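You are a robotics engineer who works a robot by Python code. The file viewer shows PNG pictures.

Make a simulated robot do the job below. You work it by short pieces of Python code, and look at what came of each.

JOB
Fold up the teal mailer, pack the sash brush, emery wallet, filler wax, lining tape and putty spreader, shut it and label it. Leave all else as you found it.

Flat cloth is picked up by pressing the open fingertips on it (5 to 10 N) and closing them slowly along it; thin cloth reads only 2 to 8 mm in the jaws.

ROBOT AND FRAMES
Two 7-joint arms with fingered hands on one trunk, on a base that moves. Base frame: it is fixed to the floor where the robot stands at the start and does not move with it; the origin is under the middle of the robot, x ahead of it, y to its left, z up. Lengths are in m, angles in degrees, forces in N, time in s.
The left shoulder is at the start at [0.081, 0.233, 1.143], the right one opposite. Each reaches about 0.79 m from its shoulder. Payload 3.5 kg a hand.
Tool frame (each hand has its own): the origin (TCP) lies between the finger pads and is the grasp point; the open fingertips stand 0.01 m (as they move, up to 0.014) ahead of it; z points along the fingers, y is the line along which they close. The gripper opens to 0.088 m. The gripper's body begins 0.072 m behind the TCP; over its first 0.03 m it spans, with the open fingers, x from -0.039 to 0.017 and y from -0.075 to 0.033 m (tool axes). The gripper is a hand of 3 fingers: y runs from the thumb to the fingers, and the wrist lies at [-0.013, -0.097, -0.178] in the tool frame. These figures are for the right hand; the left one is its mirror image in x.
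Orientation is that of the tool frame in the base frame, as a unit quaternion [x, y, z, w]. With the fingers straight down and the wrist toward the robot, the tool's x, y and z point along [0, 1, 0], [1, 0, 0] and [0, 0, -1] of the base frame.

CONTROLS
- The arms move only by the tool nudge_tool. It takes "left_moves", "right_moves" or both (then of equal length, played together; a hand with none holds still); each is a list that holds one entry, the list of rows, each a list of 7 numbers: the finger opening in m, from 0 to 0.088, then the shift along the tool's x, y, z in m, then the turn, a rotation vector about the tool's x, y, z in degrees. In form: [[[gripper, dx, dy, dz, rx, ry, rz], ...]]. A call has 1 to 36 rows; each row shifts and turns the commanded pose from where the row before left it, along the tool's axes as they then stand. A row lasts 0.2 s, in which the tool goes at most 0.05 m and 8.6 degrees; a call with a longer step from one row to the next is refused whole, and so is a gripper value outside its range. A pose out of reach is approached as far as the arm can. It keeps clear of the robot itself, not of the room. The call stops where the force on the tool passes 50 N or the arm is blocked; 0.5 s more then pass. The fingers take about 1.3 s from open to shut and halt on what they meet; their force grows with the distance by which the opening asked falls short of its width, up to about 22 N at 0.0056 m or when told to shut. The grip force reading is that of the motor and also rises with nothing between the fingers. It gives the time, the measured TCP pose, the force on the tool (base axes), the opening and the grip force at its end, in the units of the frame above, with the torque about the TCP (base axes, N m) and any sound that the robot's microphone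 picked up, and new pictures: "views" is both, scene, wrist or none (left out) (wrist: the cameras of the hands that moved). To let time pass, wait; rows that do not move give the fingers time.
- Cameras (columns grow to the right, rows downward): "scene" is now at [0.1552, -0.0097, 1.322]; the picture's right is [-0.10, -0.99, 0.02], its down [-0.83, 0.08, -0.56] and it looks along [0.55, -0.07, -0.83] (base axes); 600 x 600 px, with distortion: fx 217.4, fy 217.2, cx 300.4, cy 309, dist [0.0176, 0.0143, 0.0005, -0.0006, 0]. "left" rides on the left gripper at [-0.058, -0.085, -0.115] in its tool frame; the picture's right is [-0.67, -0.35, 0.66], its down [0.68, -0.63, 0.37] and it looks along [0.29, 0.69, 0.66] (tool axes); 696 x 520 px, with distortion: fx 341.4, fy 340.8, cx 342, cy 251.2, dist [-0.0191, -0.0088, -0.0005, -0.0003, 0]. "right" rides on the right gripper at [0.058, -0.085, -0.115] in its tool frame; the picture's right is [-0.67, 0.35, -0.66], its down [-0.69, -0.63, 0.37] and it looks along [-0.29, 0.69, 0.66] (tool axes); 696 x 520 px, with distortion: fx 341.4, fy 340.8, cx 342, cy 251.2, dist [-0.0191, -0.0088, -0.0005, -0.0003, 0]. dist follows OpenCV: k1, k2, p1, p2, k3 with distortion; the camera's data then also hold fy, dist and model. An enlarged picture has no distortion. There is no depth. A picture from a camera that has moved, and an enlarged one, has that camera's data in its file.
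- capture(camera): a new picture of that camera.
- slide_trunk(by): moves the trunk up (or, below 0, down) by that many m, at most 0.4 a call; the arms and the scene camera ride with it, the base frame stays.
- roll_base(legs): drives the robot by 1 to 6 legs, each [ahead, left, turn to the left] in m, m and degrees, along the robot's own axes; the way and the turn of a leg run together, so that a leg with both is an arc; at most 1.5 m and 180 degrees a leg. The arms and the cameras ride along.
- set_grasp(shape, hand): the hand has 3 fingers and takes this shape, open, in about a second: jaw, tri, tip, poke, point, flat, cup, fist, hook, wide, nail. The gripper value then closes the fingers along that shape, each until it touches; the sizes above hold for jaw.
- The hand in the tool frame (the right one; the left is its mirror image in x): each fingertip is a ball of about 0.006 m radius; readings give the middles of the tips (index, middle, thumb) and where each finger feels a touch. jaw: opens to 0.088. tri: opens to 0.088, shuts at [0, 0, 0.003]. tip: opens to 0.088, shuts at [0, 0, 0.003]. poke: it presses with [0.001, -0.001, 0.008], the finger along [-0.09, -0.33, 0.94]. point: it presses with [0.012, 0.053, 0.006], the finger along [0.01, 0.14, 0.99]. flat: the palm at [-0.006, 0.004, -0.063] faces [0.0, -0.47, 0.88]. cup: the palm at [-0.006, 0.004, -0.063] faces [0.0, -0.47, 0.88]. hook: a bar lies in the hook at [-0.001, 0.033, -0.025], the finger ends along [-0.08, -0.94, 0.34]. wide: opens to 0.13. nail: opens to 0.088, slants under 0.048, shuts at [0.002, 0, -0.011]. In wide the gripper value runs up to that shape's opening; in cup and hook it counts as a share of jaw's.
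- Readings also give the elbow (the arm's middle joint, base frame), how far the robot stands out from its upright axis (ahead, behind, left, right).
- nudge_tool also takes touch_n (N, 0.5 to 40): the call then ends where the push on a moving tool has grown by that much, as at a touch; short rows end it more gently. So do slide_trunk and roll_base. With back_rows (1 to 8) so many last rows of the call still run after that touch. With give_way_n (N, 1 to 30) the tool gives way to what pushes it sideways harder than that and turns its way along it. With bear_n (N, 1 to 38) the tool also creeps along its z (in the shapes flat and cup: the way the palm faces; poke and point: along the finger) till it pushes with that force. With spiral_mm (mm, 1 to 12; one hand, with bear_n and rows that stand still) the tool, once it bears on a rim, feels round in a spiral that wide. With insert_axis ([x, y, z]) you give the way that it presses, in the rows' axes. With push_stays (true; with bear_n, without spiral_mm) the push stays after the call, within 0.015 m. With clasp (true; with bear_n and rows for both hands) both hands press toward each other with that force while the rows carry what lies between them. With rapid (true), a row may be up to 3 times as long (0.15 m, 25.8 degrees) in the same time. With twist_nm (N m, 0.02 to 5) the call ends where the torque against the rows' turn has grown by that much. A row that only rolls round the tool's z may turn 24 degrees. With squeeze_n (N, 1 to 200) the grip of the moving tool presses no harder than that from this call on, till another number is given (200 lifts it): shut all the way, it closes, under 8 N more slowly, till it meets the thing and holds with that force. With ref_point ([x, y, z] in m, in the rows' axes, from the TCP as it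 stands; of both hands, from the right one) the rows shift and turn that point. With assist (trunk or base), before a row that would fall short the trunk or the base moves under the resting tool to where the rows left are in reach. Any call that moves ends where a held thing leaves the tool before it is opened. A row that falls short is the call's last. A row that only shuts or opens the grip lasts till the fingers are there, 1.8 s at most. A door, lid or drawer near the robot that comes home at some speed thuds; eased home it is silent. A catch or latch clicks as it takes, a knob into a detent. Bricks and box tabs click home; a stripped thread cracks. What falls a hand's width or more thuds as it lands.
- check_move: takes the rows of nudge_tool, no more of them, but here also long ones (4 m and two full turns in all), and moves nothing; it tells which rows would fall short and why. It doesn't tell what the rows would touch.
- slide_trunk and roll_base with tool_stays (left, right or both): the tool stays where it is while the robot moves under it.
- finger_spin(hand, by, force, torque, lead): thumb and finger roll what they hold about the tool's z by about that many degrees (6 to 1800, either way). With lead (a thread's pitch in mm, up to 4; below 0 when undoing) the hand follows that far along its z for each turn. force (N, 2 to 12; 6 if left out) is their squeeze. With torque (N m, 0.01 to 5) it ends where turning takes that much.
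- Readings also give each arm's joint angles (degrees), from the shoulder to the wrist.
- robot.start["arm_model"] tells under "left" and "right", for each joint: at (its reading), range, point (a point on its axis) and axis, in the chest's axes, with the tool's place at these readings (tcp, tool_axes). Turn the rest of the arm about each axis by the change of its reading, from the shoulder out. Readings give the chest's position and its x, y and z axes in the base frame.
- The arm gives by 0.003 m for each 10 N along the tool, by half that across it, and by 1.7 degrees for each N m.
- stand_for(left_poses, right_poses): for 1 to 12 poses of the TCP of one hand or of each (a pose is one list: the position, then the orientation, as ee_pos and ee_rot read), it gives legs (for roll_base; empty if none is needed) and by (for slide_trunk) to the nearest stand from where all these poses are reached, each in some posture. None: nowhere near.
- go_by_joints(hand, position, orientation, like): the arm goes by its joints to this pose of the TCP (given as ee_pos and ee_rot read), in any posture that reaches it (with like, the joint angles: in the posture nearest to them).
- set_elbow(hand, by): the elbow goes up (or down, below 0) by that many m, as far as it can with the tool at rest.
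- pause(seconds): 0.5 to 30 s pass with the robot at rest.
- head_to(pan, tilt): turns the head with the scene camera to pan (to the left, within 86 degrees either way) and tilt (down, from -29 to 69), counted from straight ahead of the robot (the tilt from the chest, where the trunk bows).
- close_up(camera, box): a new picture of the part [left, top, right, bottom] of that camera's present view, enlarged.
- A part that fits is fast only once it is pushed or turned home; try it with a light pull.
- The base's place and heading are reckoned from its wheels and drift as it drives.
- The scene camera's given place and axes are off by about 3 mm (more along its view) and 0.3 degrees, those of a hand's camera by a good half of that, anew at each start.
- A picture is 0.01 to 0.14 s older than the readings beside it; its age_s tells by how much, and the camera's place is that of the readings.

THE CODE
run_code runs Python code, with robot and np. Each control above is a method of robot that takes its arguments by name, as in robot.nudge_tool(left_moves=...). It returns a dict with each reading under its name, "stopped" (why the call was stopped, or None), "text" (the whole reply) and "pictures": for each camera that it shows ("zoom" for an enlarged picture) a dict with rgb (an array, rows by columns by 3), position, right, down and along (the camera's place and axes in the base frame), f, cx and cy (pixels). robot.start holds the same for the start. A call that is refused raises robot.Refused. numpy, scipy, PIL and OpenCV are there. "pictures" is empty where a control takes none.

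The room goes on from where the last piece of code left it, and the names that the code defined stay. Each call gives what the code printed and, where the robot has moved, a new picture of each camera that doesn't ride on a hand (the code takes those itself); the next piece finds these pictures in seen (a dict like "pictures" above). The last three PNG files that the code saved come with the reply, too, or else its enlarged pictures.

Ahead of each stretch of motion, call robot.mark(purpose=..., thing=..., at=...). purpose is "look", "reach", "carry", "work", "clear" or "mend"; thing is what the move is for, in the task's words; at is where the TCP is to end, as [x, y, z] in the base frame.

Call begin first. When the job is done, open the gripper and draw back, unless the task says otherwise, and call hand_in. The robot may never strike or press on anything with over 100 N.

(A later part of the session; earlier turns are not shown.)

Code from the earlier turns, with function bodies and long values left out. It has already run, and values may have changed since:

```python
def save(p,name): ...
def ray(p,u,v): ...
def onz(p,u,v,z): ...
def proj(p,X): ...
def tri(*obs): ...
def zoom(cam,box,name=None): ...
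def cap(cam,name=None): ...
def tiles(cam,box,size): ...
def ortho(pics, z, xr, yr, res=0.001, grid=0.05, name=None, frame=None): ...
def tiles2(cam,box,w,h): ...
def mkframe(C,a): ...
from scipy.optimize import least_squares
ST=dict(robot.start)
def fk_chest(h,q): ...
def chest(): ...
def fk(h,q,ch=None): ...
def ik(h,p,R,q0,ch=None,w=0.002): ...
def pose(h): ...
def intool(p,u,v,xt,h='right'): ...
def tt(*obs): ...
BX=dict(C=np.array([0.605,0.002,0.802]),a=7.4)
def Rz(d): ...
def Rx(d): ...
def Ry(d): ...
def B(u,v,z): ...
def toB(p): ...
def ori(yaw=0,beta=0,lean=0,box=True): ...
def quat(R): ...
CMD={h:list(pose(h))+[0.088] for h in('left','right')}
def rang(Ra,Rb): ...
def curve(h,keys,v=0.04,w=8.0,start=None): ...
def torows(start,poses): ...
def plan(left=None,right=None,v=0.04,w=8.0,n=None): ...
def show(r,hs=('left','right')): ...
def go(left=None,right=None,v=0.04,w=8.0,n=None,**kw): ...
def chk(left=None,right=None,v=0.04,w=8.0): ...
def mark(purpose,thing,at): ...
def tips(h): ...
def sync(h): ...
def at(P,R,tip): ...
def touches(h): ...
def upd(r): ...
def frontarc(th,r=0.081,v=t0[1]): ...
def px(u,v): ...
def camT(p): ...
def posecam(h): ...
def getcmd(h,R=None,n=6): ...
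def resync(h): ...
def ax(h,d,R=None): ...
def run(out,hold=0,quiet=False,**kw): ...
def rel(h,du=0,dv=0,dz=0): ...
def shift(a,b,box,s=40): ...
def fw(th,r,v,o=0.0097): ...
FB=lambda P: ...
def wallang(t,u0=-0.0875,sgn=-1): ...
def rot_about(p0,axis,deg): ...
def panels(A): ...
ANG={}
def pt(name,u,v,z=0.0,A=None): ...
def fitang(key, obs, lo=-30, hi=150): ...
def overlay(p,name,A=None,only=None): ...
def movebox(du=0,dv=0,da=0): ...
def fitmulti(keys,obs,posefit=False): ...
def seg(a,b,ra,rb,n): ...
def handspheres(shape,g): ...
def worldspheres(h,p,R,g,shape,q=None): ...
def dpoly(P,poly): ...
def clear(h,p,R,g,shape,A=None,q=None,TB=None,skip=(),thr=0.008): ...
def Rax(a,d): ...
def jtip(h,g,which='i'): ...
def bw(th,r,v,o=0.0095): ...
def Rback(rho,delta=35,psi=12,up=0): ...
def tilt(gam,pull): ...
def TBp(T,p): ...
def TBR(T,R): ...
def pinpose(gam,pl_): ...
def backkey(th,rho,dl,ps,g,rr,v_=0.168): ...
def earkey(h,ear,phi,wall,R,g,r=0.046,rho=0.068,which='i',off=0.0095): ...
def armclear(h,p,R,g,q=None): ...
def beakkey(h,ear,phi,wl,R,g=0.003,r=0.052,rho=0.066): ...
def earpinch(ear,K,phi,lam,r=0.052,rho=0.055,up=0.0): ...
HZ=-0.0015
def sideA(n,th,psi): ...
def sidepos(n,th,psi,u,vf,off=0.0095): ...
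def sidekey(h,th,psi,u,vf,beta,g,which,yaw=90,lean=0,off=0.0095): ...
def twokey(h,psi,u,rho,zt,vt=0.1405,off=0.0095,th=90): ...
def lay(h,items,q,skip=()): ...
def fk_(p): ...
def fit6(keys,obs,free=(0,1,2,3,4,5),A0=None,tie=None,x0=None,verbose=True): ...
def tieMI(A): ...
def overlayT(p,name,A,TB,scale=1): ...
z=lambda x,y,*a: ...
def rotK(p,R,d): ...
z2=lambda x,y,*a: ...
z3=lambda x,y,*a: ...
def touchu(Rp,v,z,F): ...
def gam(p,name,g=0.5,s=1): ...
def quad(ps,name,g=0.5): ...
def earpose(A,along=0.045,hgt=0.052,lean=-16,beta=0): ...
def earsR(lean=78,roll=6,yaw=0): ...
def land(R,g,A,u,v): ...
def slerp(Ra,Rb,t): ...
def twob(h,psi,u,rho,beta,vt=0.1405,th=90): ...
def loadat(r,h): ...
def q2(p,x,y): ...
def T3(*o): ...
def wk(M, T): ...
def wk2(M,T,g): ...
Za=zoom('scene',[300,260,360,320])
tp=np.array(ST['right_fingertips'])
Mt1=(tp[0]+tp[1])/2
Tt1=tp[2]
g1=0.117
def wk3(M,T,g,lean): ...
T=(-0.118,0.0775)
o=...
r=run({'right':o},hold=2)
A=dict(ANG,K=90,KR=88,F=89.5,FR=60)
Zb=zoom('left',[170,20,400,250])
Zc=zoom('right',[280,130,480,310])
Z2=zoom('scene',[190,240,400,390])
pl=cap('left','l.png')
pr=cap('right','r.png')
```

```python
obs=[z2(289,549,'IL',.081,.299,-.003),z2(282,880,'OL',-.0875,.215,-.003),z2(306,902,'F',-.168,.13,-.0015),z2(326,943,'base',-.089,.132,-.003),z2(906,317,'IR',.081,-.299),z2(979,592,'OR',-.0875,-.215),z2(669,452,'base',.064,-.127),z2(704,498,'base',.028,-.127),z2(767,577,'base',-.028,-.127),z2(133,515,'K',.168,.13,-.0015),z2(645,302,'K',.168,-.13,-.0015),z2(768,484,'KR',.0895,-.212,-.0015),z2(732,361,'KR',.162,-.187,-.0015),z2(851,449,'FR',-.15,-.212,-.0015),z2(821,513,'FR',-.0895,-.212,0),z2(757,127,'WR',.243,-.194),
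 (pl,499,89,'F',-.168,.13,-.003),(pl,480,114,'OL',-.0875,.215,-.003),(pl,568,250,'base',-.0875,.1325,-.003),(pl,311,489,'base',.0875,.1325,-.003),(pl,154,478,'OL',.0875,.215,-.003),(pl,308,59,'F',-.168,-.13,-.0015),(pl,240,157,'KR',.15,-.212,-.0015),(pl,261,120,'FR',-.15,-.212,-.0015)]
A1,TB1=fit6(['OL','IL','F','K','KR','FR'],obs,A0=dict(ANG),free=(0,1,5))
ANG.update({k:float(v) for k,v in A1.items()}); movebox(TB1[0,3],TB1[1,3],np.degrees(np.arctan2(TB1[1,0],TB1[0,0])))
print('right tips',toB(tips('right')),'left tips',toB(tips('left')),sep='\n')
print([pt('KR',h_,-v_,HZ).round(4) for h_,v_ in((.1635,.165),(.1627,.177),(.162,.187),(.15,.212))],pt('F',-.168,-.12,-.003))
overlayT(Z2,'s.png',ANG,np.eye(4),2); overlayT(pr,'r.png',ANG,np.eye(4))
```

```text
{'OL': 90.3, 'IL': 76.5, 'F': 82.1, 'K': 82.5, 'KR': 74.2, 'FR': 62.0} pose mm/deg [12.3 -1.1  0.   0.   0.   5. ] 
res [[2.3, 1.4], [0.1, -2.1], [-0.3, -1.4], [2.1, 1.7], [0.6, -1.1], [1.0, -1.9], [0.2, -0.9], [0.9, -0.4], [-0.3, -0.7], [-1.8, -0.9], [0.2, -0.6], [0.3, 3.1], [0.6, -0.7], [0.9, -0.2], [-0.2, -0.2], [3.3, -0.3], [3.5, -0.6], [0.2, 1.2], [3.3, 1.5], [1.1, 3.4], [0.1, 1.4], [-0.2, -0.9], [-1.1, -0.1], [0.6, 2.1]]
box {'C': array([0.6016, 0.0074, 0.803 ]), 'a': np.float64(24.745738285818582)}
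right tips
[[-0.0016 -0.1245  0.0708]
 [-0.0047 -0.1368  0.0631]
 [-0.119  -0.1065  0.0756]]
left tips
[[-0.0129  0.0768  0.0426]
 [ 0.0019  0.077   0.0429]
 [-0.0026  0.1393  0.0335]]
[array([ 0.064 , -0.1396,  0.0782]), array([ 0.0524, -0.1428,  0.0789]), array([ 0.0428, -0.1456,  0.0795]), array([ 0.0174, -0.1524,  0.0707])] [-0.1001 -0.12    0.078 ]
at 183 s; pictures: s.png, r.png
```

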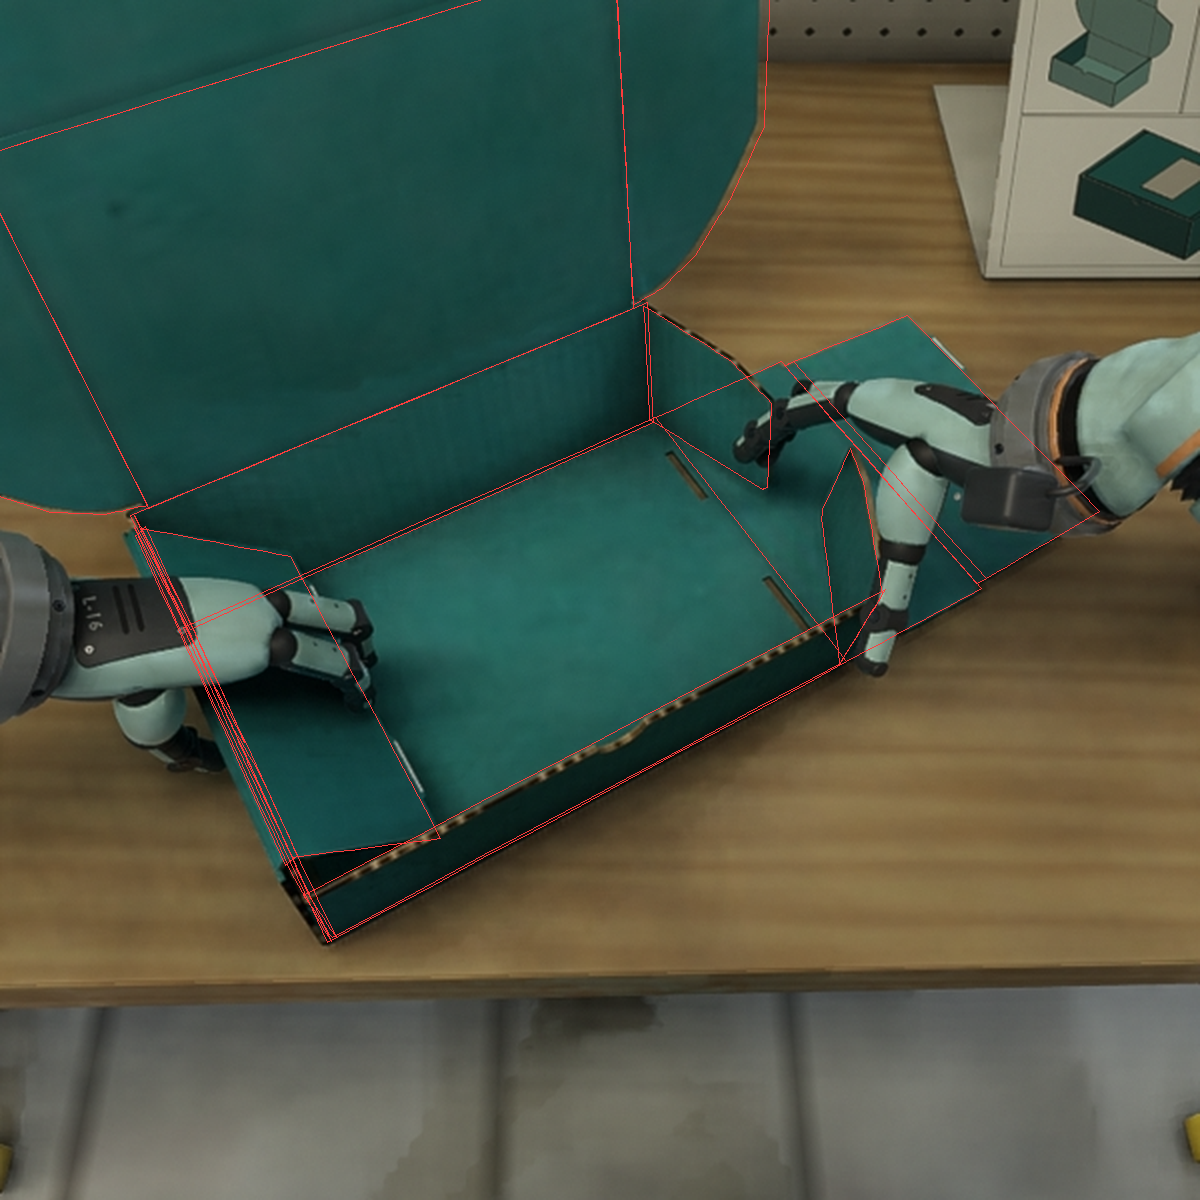

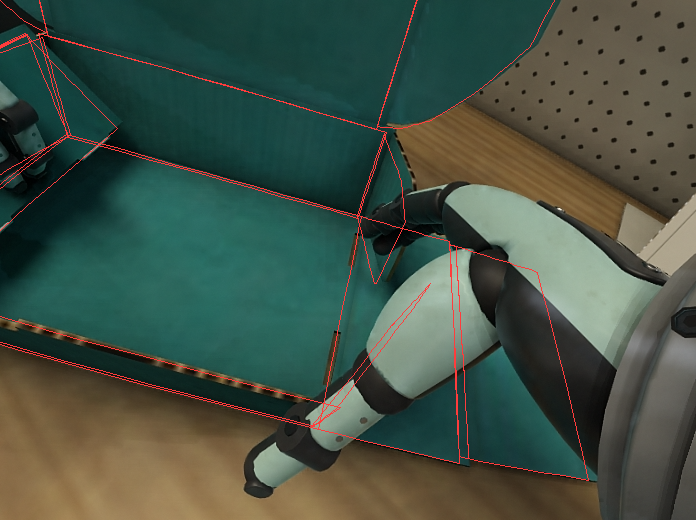

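```python
Mt1=np.array([-0.0026,0.0705,-0.0105]); Tt1=np.array([0,-0.0711,-0.012]); g1=0.13
def wk3(M,T,g,lean,verbose=True):
    e=g1-g; d=e/2*1.04; dz=e*0.39
    Mt_=Mt1+[0,-d,dz]; Tt_=Tt1+[0,d,dz]
    RR=lambda x:ori(x[0],0,0)@Rax([1,0,0],x[1])@Rax([0,1,0],lean)
    def f(x):
        R=RR(x); t=toB(at(B(*M),R,Mt_)+R@Tt_); return [t[1]-T[0],t[2]-T[1]]
    x=least_squares(f,[-5,0]).x; R=RR(x); p=at(B(*M),R,Mt_)
    if verbose: print('yaw,pitch',x.round(1),'thumb',toB(p+R@Tt_).round(4))
    return (p,R,g)
L=40
ks=[wk3((0.002,-0.133,0.094),(-0.110,0.100),0.125,34),wk3((0.040,-0.146,0.098),(-0.118,0.102),0.13,L),wk3((0.049,-0.1475,0.088),(-0.120,0.098),0.13,L),wk3((0.049,-0.1465,0.0795),(-0.120,0.095),0.13,L)]
mark('mend','teal mailer: hold both end walls upright',ks[-1][0])
chk(right=ks)
r=go(right=ks,v=0.022,hold=1)
print(toB(tips('right')),touches('right'))
Za=zoom('scene',[290,250,350,310]); Zb=zoom('left',[150,80,310,240]); Zc=zoom('right',[280,130,480,310]); quad([Za,Zb,Zc],'s.png',0.6)
```

```text
yaw,pitch [-9.2  1.4] thumb [-0.1323 -0.11    0.1   ]
yaw,pitch [-11.    0.5] thumb [-0.0988 -0.118   0.102 ]
yaw,pitch [-10.8   2.9] thumb [-0.0896 -0.12    0.098 ]
yaw,pitch [-10.4   5.1] thumb [-0.0893 -0.12    0.095 ]
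3 rows: every row is in reach
right fingertips at the last pose, as now bent (base frame): [[0.692, -0.098, 0.882], [0.694, -0.108, 0.873], [0.578, -0.132, 0.891]]
  right err mm [-0.1 -1.2  0. ] cmd-target [-0.2  0.1 -0.4] deg 0.33
t 184.2 stopped: None
  right pos [0.6371, -0.1153, 0.8825] box [-0.0191 -0.1263  0.0795] F [-0.4 -0.4  0.1] gap 0.1292 gf 0.1 q [103.9, 67.4, -120.0, 111.1, 34.9, -1.5, 117.9] elb [0.4434, -0.4293, 1.2069]
  > left_touch: [[-0.0049, 0.0307, 0.0062], [0.0096, 0.03, 0.0062], [-0.0003, -0.0244, 0.0032]]
  > right joints allow a turn about the tool's z of: [30.0, -360.0]
[[ 0.0514 -0.1433  0.0859]
 [ 0.0477 -0.1523  0.0757]
 [-0.0884 -0.1228  0.0957]] []
at 184 s; pictures: scene, s.png
```

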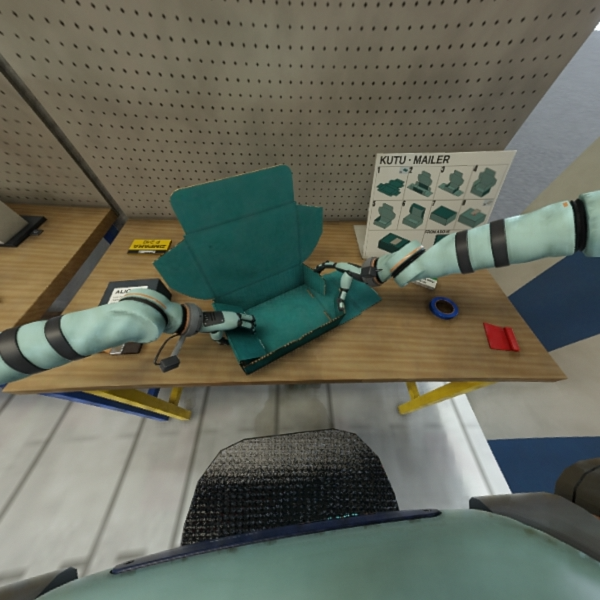

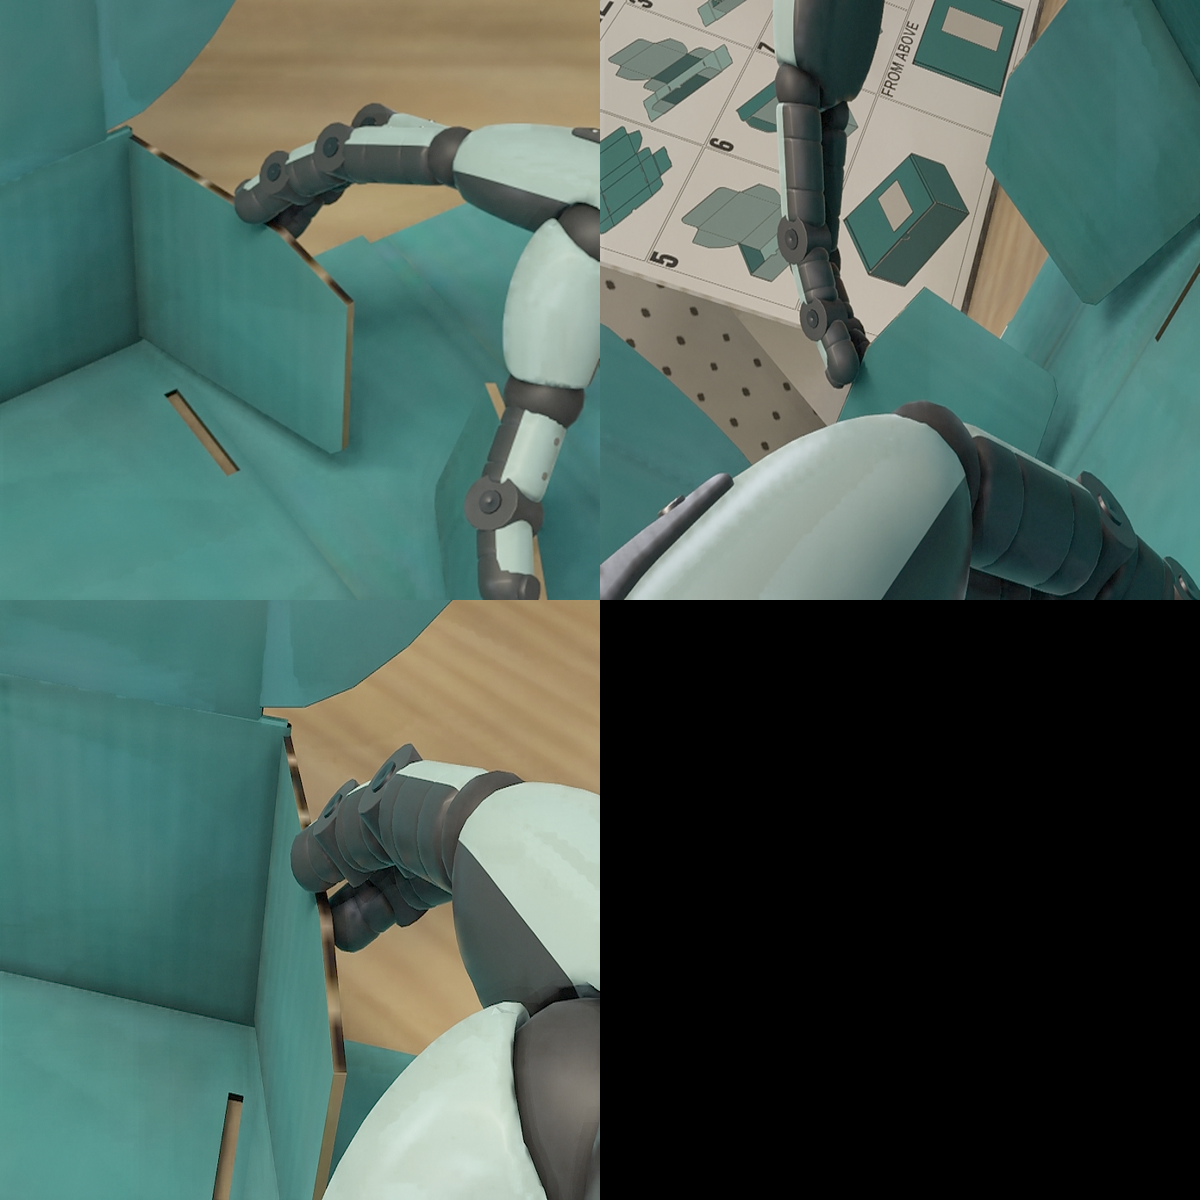

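```python
ks=[wk3((0.049,-0.1425,0.078),(-0.120,0.095),0.13,L),wk3((0.043,-0.137,0.0745),(-0.119,0.093),0.13,L),wk3((0.0345,-0.130,0.0705),(-0.117,0.091),0.13,L)]
r=go(right=ks,n=5,hold=1)
print(toB(tips('right')),touches('right'),r['right_fingertips'],r['left_wrist_force'])
A=dict(ANG,K=90,KR=90)
Z2=zoom('scene',[190,240,400,390]); overlayT(Z2,'s.png',A,np.eye(4),2); Zb=zoom('left',[170,20,400,250]); Zc=zoom('right',[280,130,480,310]); quad([Zb,Zc],'l.png',0.6)
```

```text
yaw,pitch [-8.8  5.8] thumb [-0.0898 -0.12    0.095 ]
yaw,pitch [-6.9  6.4] thumb [-0.0963 -0.119   0.093 ]
yaw,pitch [-4.9  7.2] thumb [-0.105 -0.117  0.091]
  right err mm [ 1.3 -1.9  0.9] cmd-target [ 0.   0.  -0.4] deg 0.57
t 185.4 stopped: None
  right pos [0.6198, -0.1132, 0.8769] box [-0.034  -0.1172  0.0739] F [-1.   0.4  4.4] gap 0.1297 gf 0.2 q [107.8, 65.2, -126.2, 110.9, 33.1, 4.7, 115.8] elb [0.4524, -0.4151, 1.2193]
  > left_touch: [[-0.0054, 0.031, 0.006], [0.009, 0.0295, 0.0065], [0.0001, -0.0218, 0.0032]]
  > right_touch: [[0.0033, 0.077, -0.0101], -, -]
  > right joints allow a turn about the tool's z of: [30.0, -360.0]
[[ 0.0371 -0.1273  0.079 ]
 [ 0.0348 -0.1367  0.0681]
 [-0.1033 -0.1195  0.0924]] [array([ 0.0431, -0.1276,  0.0748]), None, None] [[0.0054, 0.0706, -0.0129], [-0.009, 0.0704, -0.0106], [0.0004, -0.0706, -0.0133]] [0.3, -0.2, 1.3]
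at 185 s; pictures: scene, s.png, l.png
```

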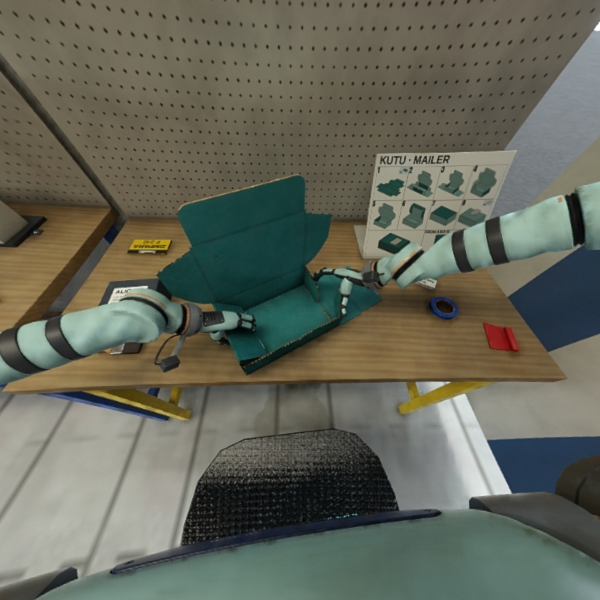

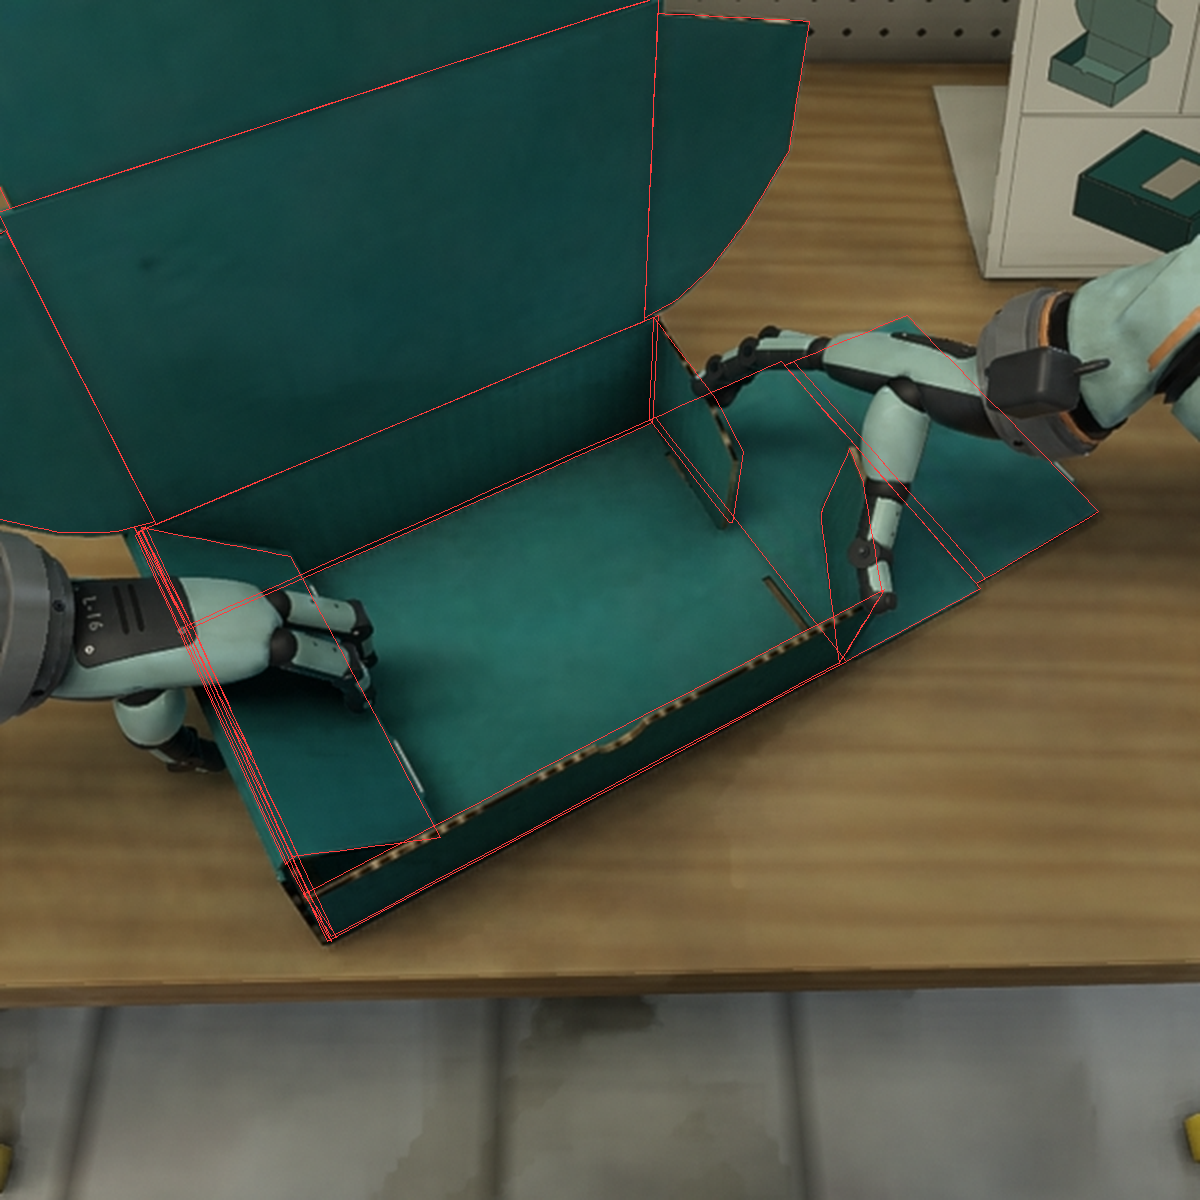

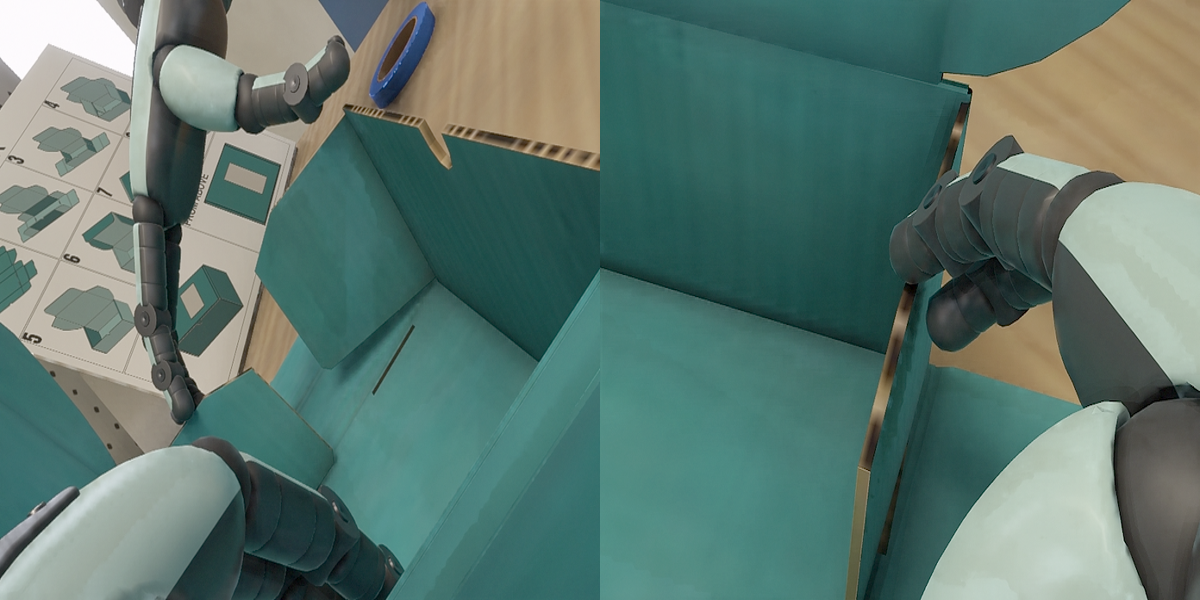

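```python
M=(0.0305,-0.130,0.070)
o=[wk3((0.031,-0.130,0.0703),(-0.116,0.088),0.13,L),wk3(M,(-0.115,0.081),0.13,L),wk3(M,(-0.115,0.0765),0.13,L),wk3(M,(-0.115,0.076),0.126,L),wk3(M,(-0.115,0.076),0.122,L),wk3(M,(-0.115,0.076),0.1185,L)]
r=run({'right':o},hold=2)
print(toB(tips('right')),touches('right'),r['right_fingertips'],r['left_wrist_force'])
A=dict(ANG,K=90,KR=92,F=89)
Z2=zoom('scene',[190,240,400,390]); overlayT(Z2,'s.png',A,np.eye(4),2); pl=cap('left'); overlayT(pl,'l.png',A,np.eye(4))
```

```text
yaw,pitch [-5.3  6. ] thumb [-0.1088 -0.116   0.088 ]
yaw,pitch [-5.7  3.3] thumb [-0.1099 -0.115   0.081 ]
yaw,pitch [-5.7  1.5] thumb [-0.1102 -0.115   0.0765]
yaw,pitch [-5.8  1.3] thumb [-0.106 -0.115  0.076]
yaw,pitch [-6.   1.4] thumb [-0.1018 -0.115   0.076 ]
yaw,pitch [-6.2  1.4] thumb [-0.0982 -0.115   0.076 ]
  right err mm [ 0.6  1.4 -1.5] cmd-target [-0.6 -1.1  0.2] deg 0.09
t 187.5 stopped: None
  right pos [0.6206, -0.1113, 0.8701] box [-0.0324 -0.1158  0.0671] F [-0.7 -0.6 -0.7] gap 0.1103 gf 2.9 q [95.6, 69.9, -112.7, 113.3, 31.4, -2.3, 112.3] elb [0.4358, -0.4432, 1.1789]
  > left_mean force: [0.31, 0.43, 0.98]
  > left_touch: [[-0.0047, 0.0316, 0.0063], -, [-0.0002, -0.0237, 0.0023]]
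  > right_mean force: [-0.65, -0.57, 1.93]
  > right_touch: [[0.0016, 0.062, -0.0059], [-0.0076, 0.0657, 0.0014], -]
  > right joints allow a turn about the tool's z of: [130.0, -360.0]
[[ 0.0247 -0.1196  0.0725]
 [ 0.0292 -0.1335  0.063 ]
 [-0.0889 -0.1111  0.0708]] [array([ 0.0291, -0.125 ,  0.0711]), array([ 0.0322, -0.1277,  0.0595]), None] [[0.0062, 0.0571, -0.0038], [-0.0101, 0.0633, -0.0052], [0.0004, -0.0567, -0.0026]] [0.1, 0.0, 0.9]
at 188 s; pictures: scene, s.png, l.png
```

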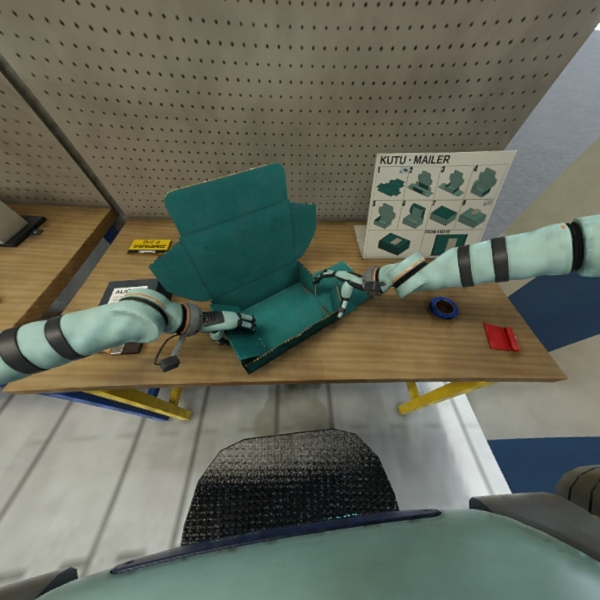

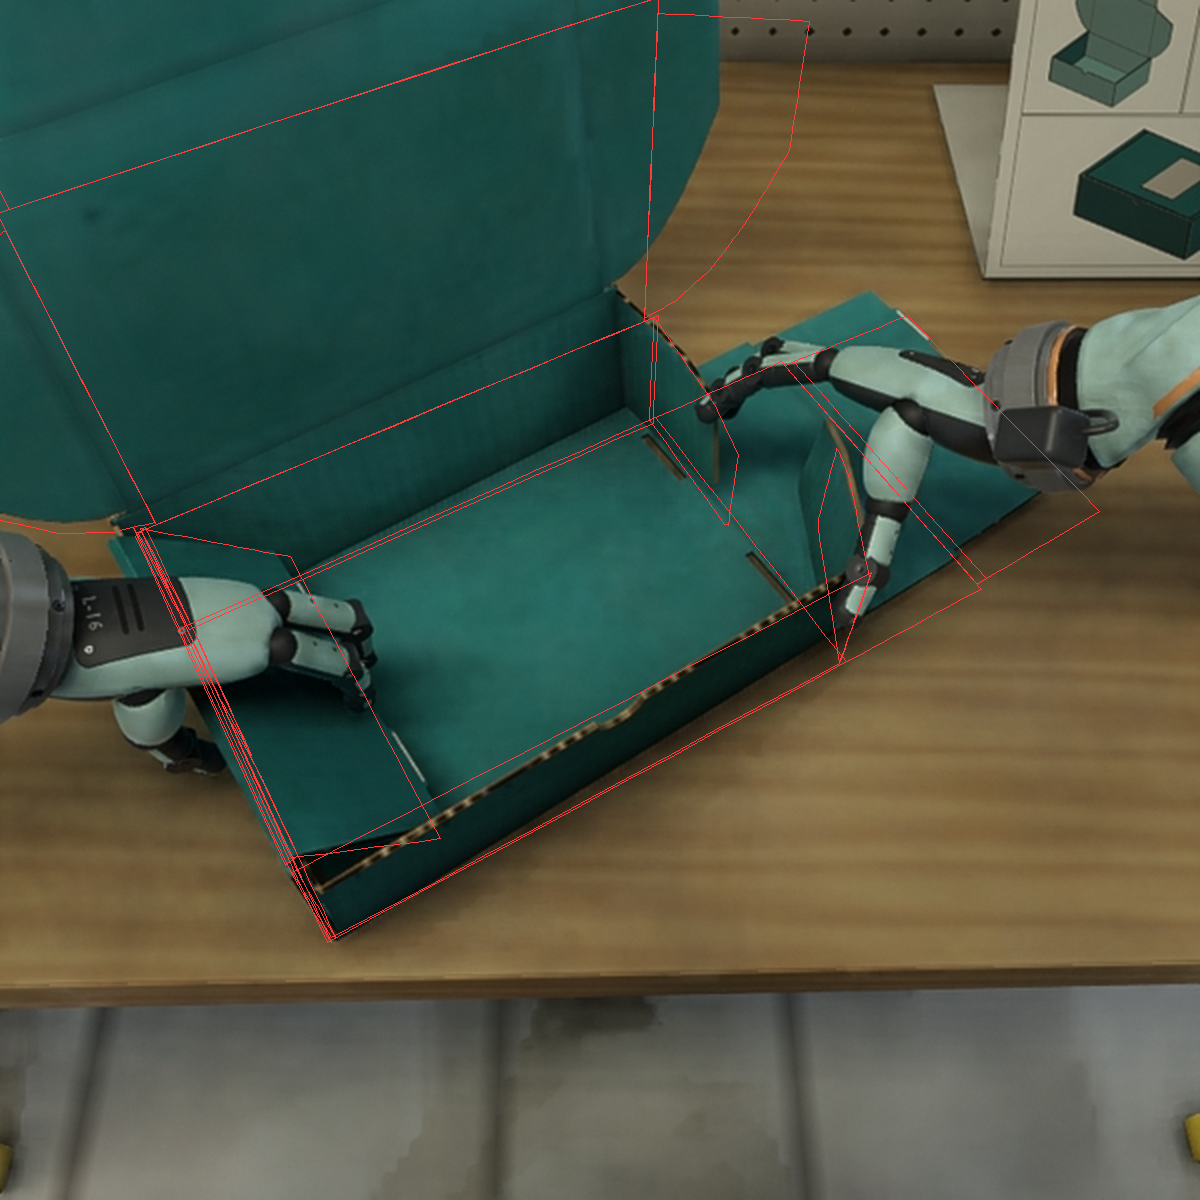

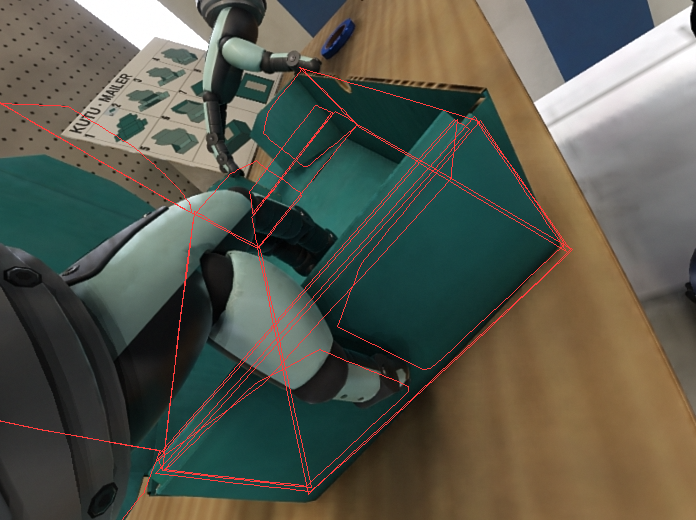

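```python
resync('right'); CMD['right'][2]=0.11
Z2=zoom('scene',[190,240,400,390]); gam(Z2,'s.png',0.7,2); pl=cap('left','l.png')
Za=zoom('scene',[232,340,272,380]); Zb=zoom('scene',[198,285,238,325]); Zc=zoom('left',[410,70,530,160]); Zd=zoom('left',[110,420,230,510]); quad([Za,Zb,Zc,Zd],'r.png',0.6)
```

```text
at 188 s; pictures: scene, s.png, l.png, r.png
```

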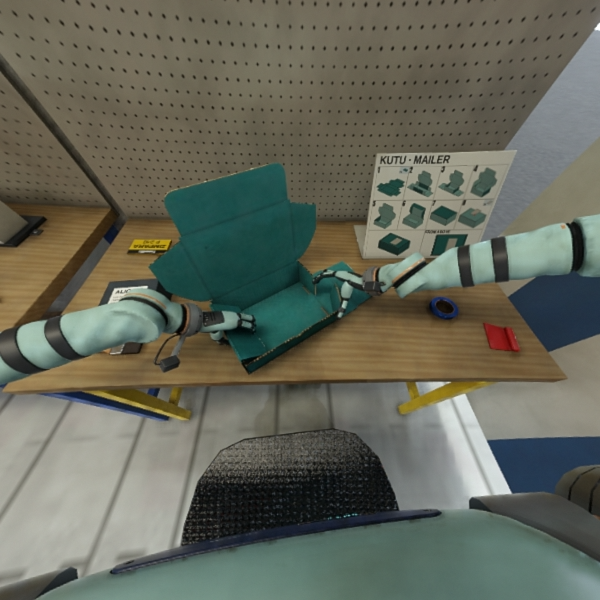

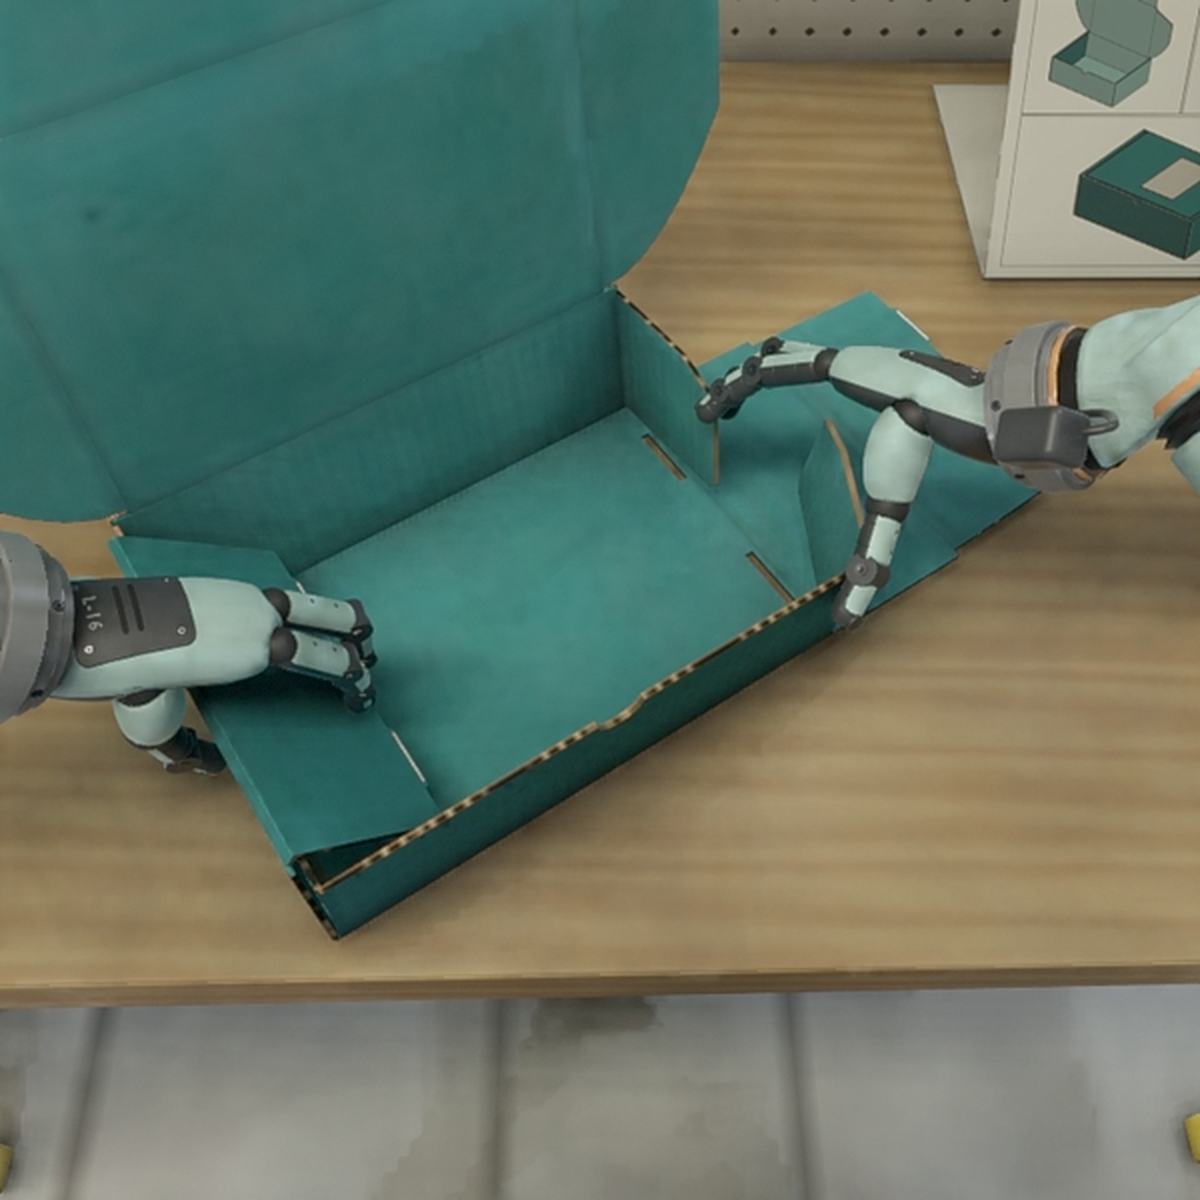

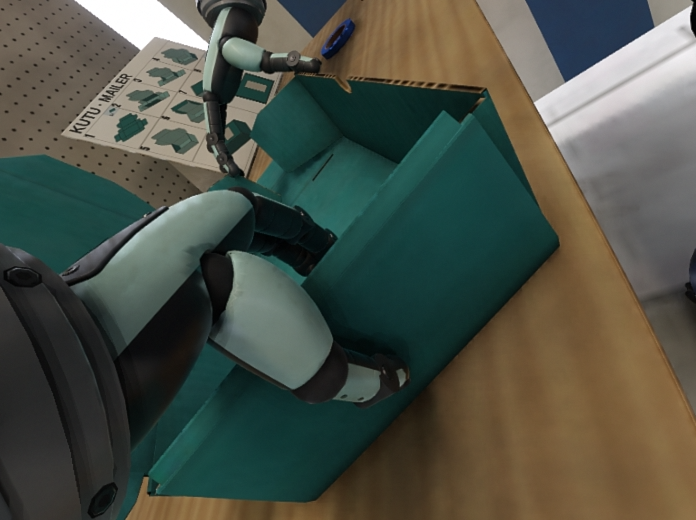

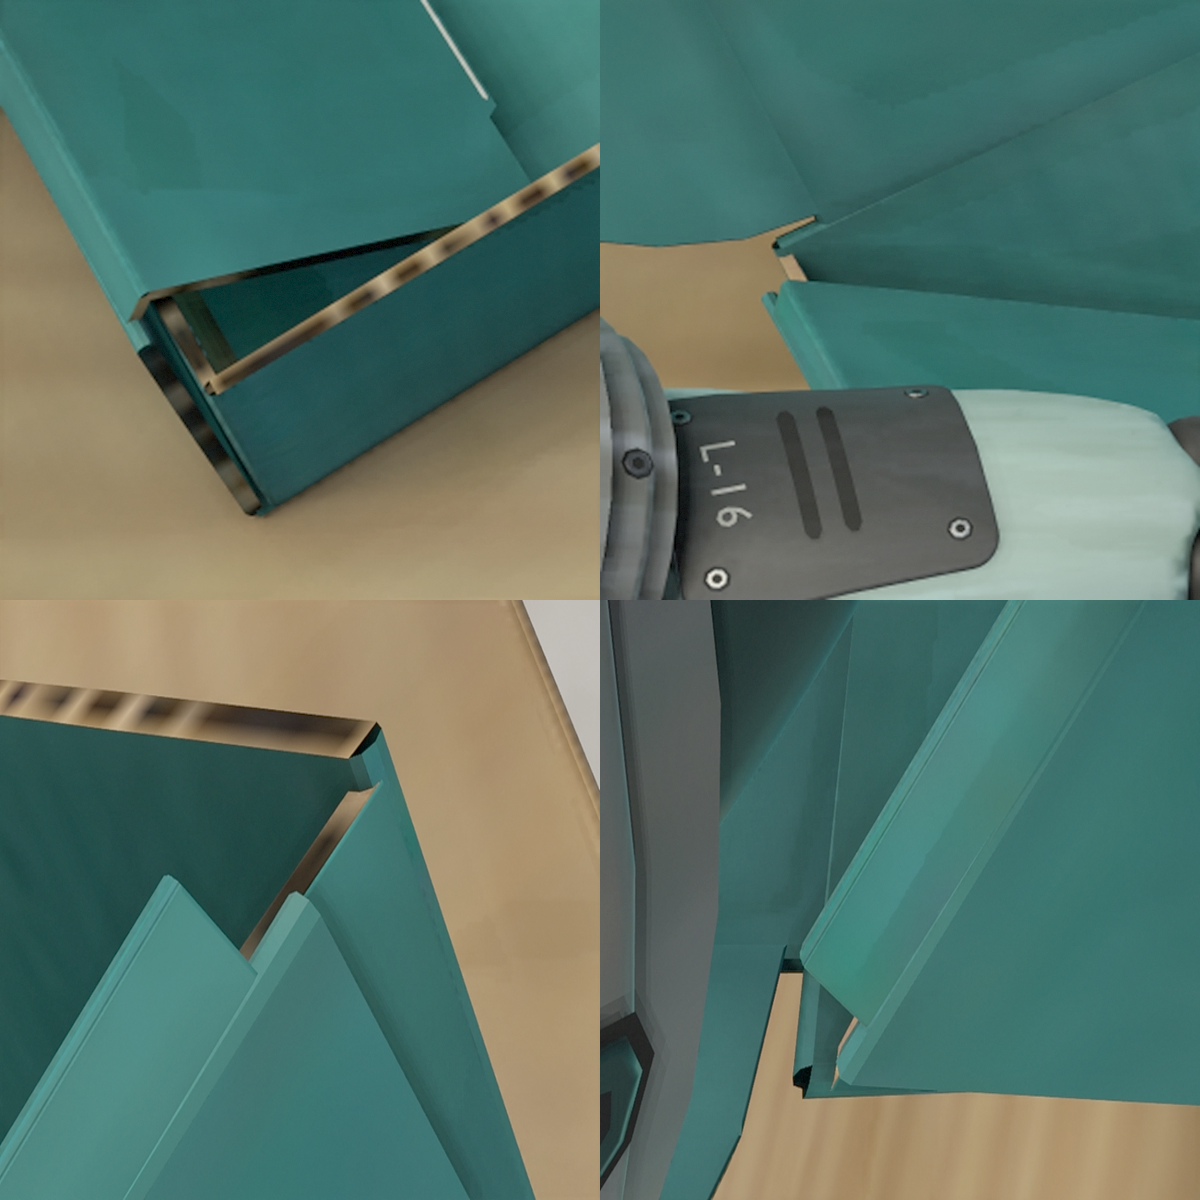

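```python
obs=[z2(273,550,'IL',.081,.299,-.003),z2(292,877,'OL',-.0875,.215,-.003),z2(319,891,'F',-.168,.13,-.0015),z2(337,938,'base',-.089,.132,-.003),z2(869,292,'IR',.081,-.299),z2(958,557,'OR',-.0875,-.215),z2(645,435,'base',.064,-.127),z2(683,479,'base',.028,-.127),z2(749,553,'base',-.028,-.127),z2(115,521,'K',.168,.13,-.0015),z2(617,287,'K',.168,-.13,-.0015),z2(716,484,'KR',.0895,-.212,-.0015),z2(829,421,'FR',-.15,-.212,-.0015),z2(799,490,'FR',-.0895,-.212,0),z2(719,105,'WR',.243,-.194),
 (pl,486,88,'F',-.168,.13,-.003),(pl,472,113,'OL',-.0875,.215,-.003),(pl,559,245,'base',-.0875,.1325,-.003),(pl,315,501,'base',.0875,.1325,-.003),(pl,156,494,'OL',.0875,.215,-.003),(pl,297,73,'F',-.168,-.13,-.0015),(pl,251,132,'FR',-.15,-.212,-.0015)]
A1,TB1=fit6(['OL','IL','F','K','KR','FR'],obs,A0=dict(ANG),free=(0,1,5))
ANG.update({k:float(v) for k,v in A1.items()}); movebox(TB1[0,3],TB1[1,3],np.degrees(np.arctan2(TB1[1,0],TB1[0,0])))
for nm,a,b in [('ridge F',q2(Za,148,293),q2(Zc,170,877)),('rim low F',q2(Za,131,320),q2(Zc,257,972)),('outer top F',q2(Za,138,350),q2(Zc,322,913)),('front wall top',q2(Za,212,395),q2(Zc,378,724)),('ridge K',q2(Zb,785,281),q2(Zd,803,958)),('rim low K',q2(Zb,777,305),q2(Zd,868,1022)),('outer top K',q2(Zb,762,298),q2(Zd,848,1084))]: print(nm,T3(a,b))
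print('left tips',toB(tips('left')),touches('left'),'right tips',toB(tips('right')),sep='\n')
```

```text
{'OL': 89.7, 'IL': 77.0, 'F': 82.1, 'K': 81.2, 'KR': 89.2, 'FR': 62.0} pose mm/deg [7.9 0.8 0.  0.  0.  3.5] 
res [[2.4, 1.3], [0.4, -2.7], [0.1, -0.1], [2.1, 1.4], [1.1, -0.5], [1.1, -1.5], [0.6, -0.4], [1.1, -0.2], [0.4, -0.3], [-1.1, -1.7], [-1.2, -1.3], [0.7, 1.6], [0.6, 0.4], [0.2, -1.1], [1.5, -0.2], [3.7, -0.7], [0.3, 0.7], [3.4, 1.2], [0.7, 3.2], [-1.4, 2.0], [-1.1, -0.4], [0.6, 4.4]]
box {'C': array([0.6085, 0.0114, 0.803 ]), 'a': np.float64(28.288761479183098)}
ridge F (array([-0.0843,  0.1309,  0.0866]), array([1.1, 1.1]))
rim low F (array([-0.0842,  0.1346,  0.0811]), array([1., 1.]))
outer top F (array([-0.0882,  0.1356,  0.0802]), array([1., 1.]))
front wall top (array([-0.0988,  0.1298,  0.0792]), array([1.4, 1.4]))
ridge K (array([0.0802, 0.132 , 0.0879]), array([1.4, 1.4]))
rim low K (array([0.0812, 0.1347, 0.0821]), array([1.5, 1.5]))
outer top K (array([0.0843, 0.1363, 0.0817]), array([1.4, 1.4]))
left tips
[[-0.0172  0.0763  0.0433]
 [-0.0023  0.0755  0.0436]
 [-0.0036  0.1394  0.0346]]
[array([-0.0166,  0.0792,  0.0397]), None, array([-0.0039,  0.1331,  0.0348])]
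right tips
[[ 0.0093 -0.1212  0.0725]
 [ 0.013  -0.1354  0.063 ]
 [-0.1035 -0.1056  0.0708]]
at 188 s; pictures: none, as the robot has not moved
```

```python
resync('left'); print(toB(CMD['left'][0]),rang(CMD['left'][1],pose('left')[1]))
R2=[twob('left',139,-0.005,0.064,9),twob('left',147,-0.004,0.061,8),twob('left',155,-0.003,0.058,6)]
for k,A in R2: print(np.round(toB(k[0]),4),round(k[2],3))
ks=[(k[0],k[1],k[2]-0.007) for k,A in R2]; chk(left=ks)
mark('work','teal mailer: roll the left inner wall',ks[-1][0])
r=go(left=ks,n=6,hold=3)
loadat(r,'left'); print(touches('left'),toB(tips('left')))
A=dict(ANG,ML=55,IL=100)
Z2=zoom('scene',[190,260,310,380]); overlayT(Z2,'s.png',A,np.eye(4),2); pr=cap('right','r.png'); pl=cap('left','l.png')
```

```text
[-0.0072  0.1121  0.0406] 0.21936104602134168
[-0.007   0.1099  0.0381] 0.049
[-0.006   0.1141  0.0352] 0.041
[-0.005   0.1182  0.0339] 0.032
3 rows: every row is in reach
left fingertips at the last pose, as now bent (base frame): [[0.56, 0.08, 0.838], [0.573, 0.088, 0.838], [0.533, 0.139, 0.832]]
  left err mm [-2.1 -6.2  6.4] cmd-target [-2.4 -5.   6.8] deg 9.07
t 188.4 stopped: stopped in row 1 (right hand): the held thing left the tool; the commanded pose is now the measured one
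  left pos [0.5491, 0.1067, 0.8433] box [-0.0071  0.112   0.0403] F [ 0.5  0.7 -0.4] gap 0.0421 gf 9.7 q [49.9, 66.4, -56.5, 124.9, 83.8, -45.6, 6.3] elb [0.3809, 0.4784, 1.0377]
  > left_touch: [[-0.0061, 0.0262, 0.0053], -, [-0.0005, -0.0165, 0.0015]]
  > right_touch: [[0.0029, 0.0698, -0.0067], [-0.0067, 0.0699, -0.0007], -]
  > left joints allow a turn about the tool's z of: [250.0, -100.0]
  > stopped in row 1 (right hand): the held thing left the tool; the commanded pose is now the measured one
F [ 0.5  0.7 -0.4] T [-0.02  0.03  0.04] line through [0.041 0.097 0.072]
[array([-0.0171,  0.0865,  0.0392]), None, array([-0.0053,  0.128 ,  0.0362])] [[-0.0159  0.084   0.0428]
 [-0.0013  0.0813  0.0429]
 [-0.0049  0.1319  0.0344]]
at 189 s; pictures: scene, s.png, r.png, l.png
```

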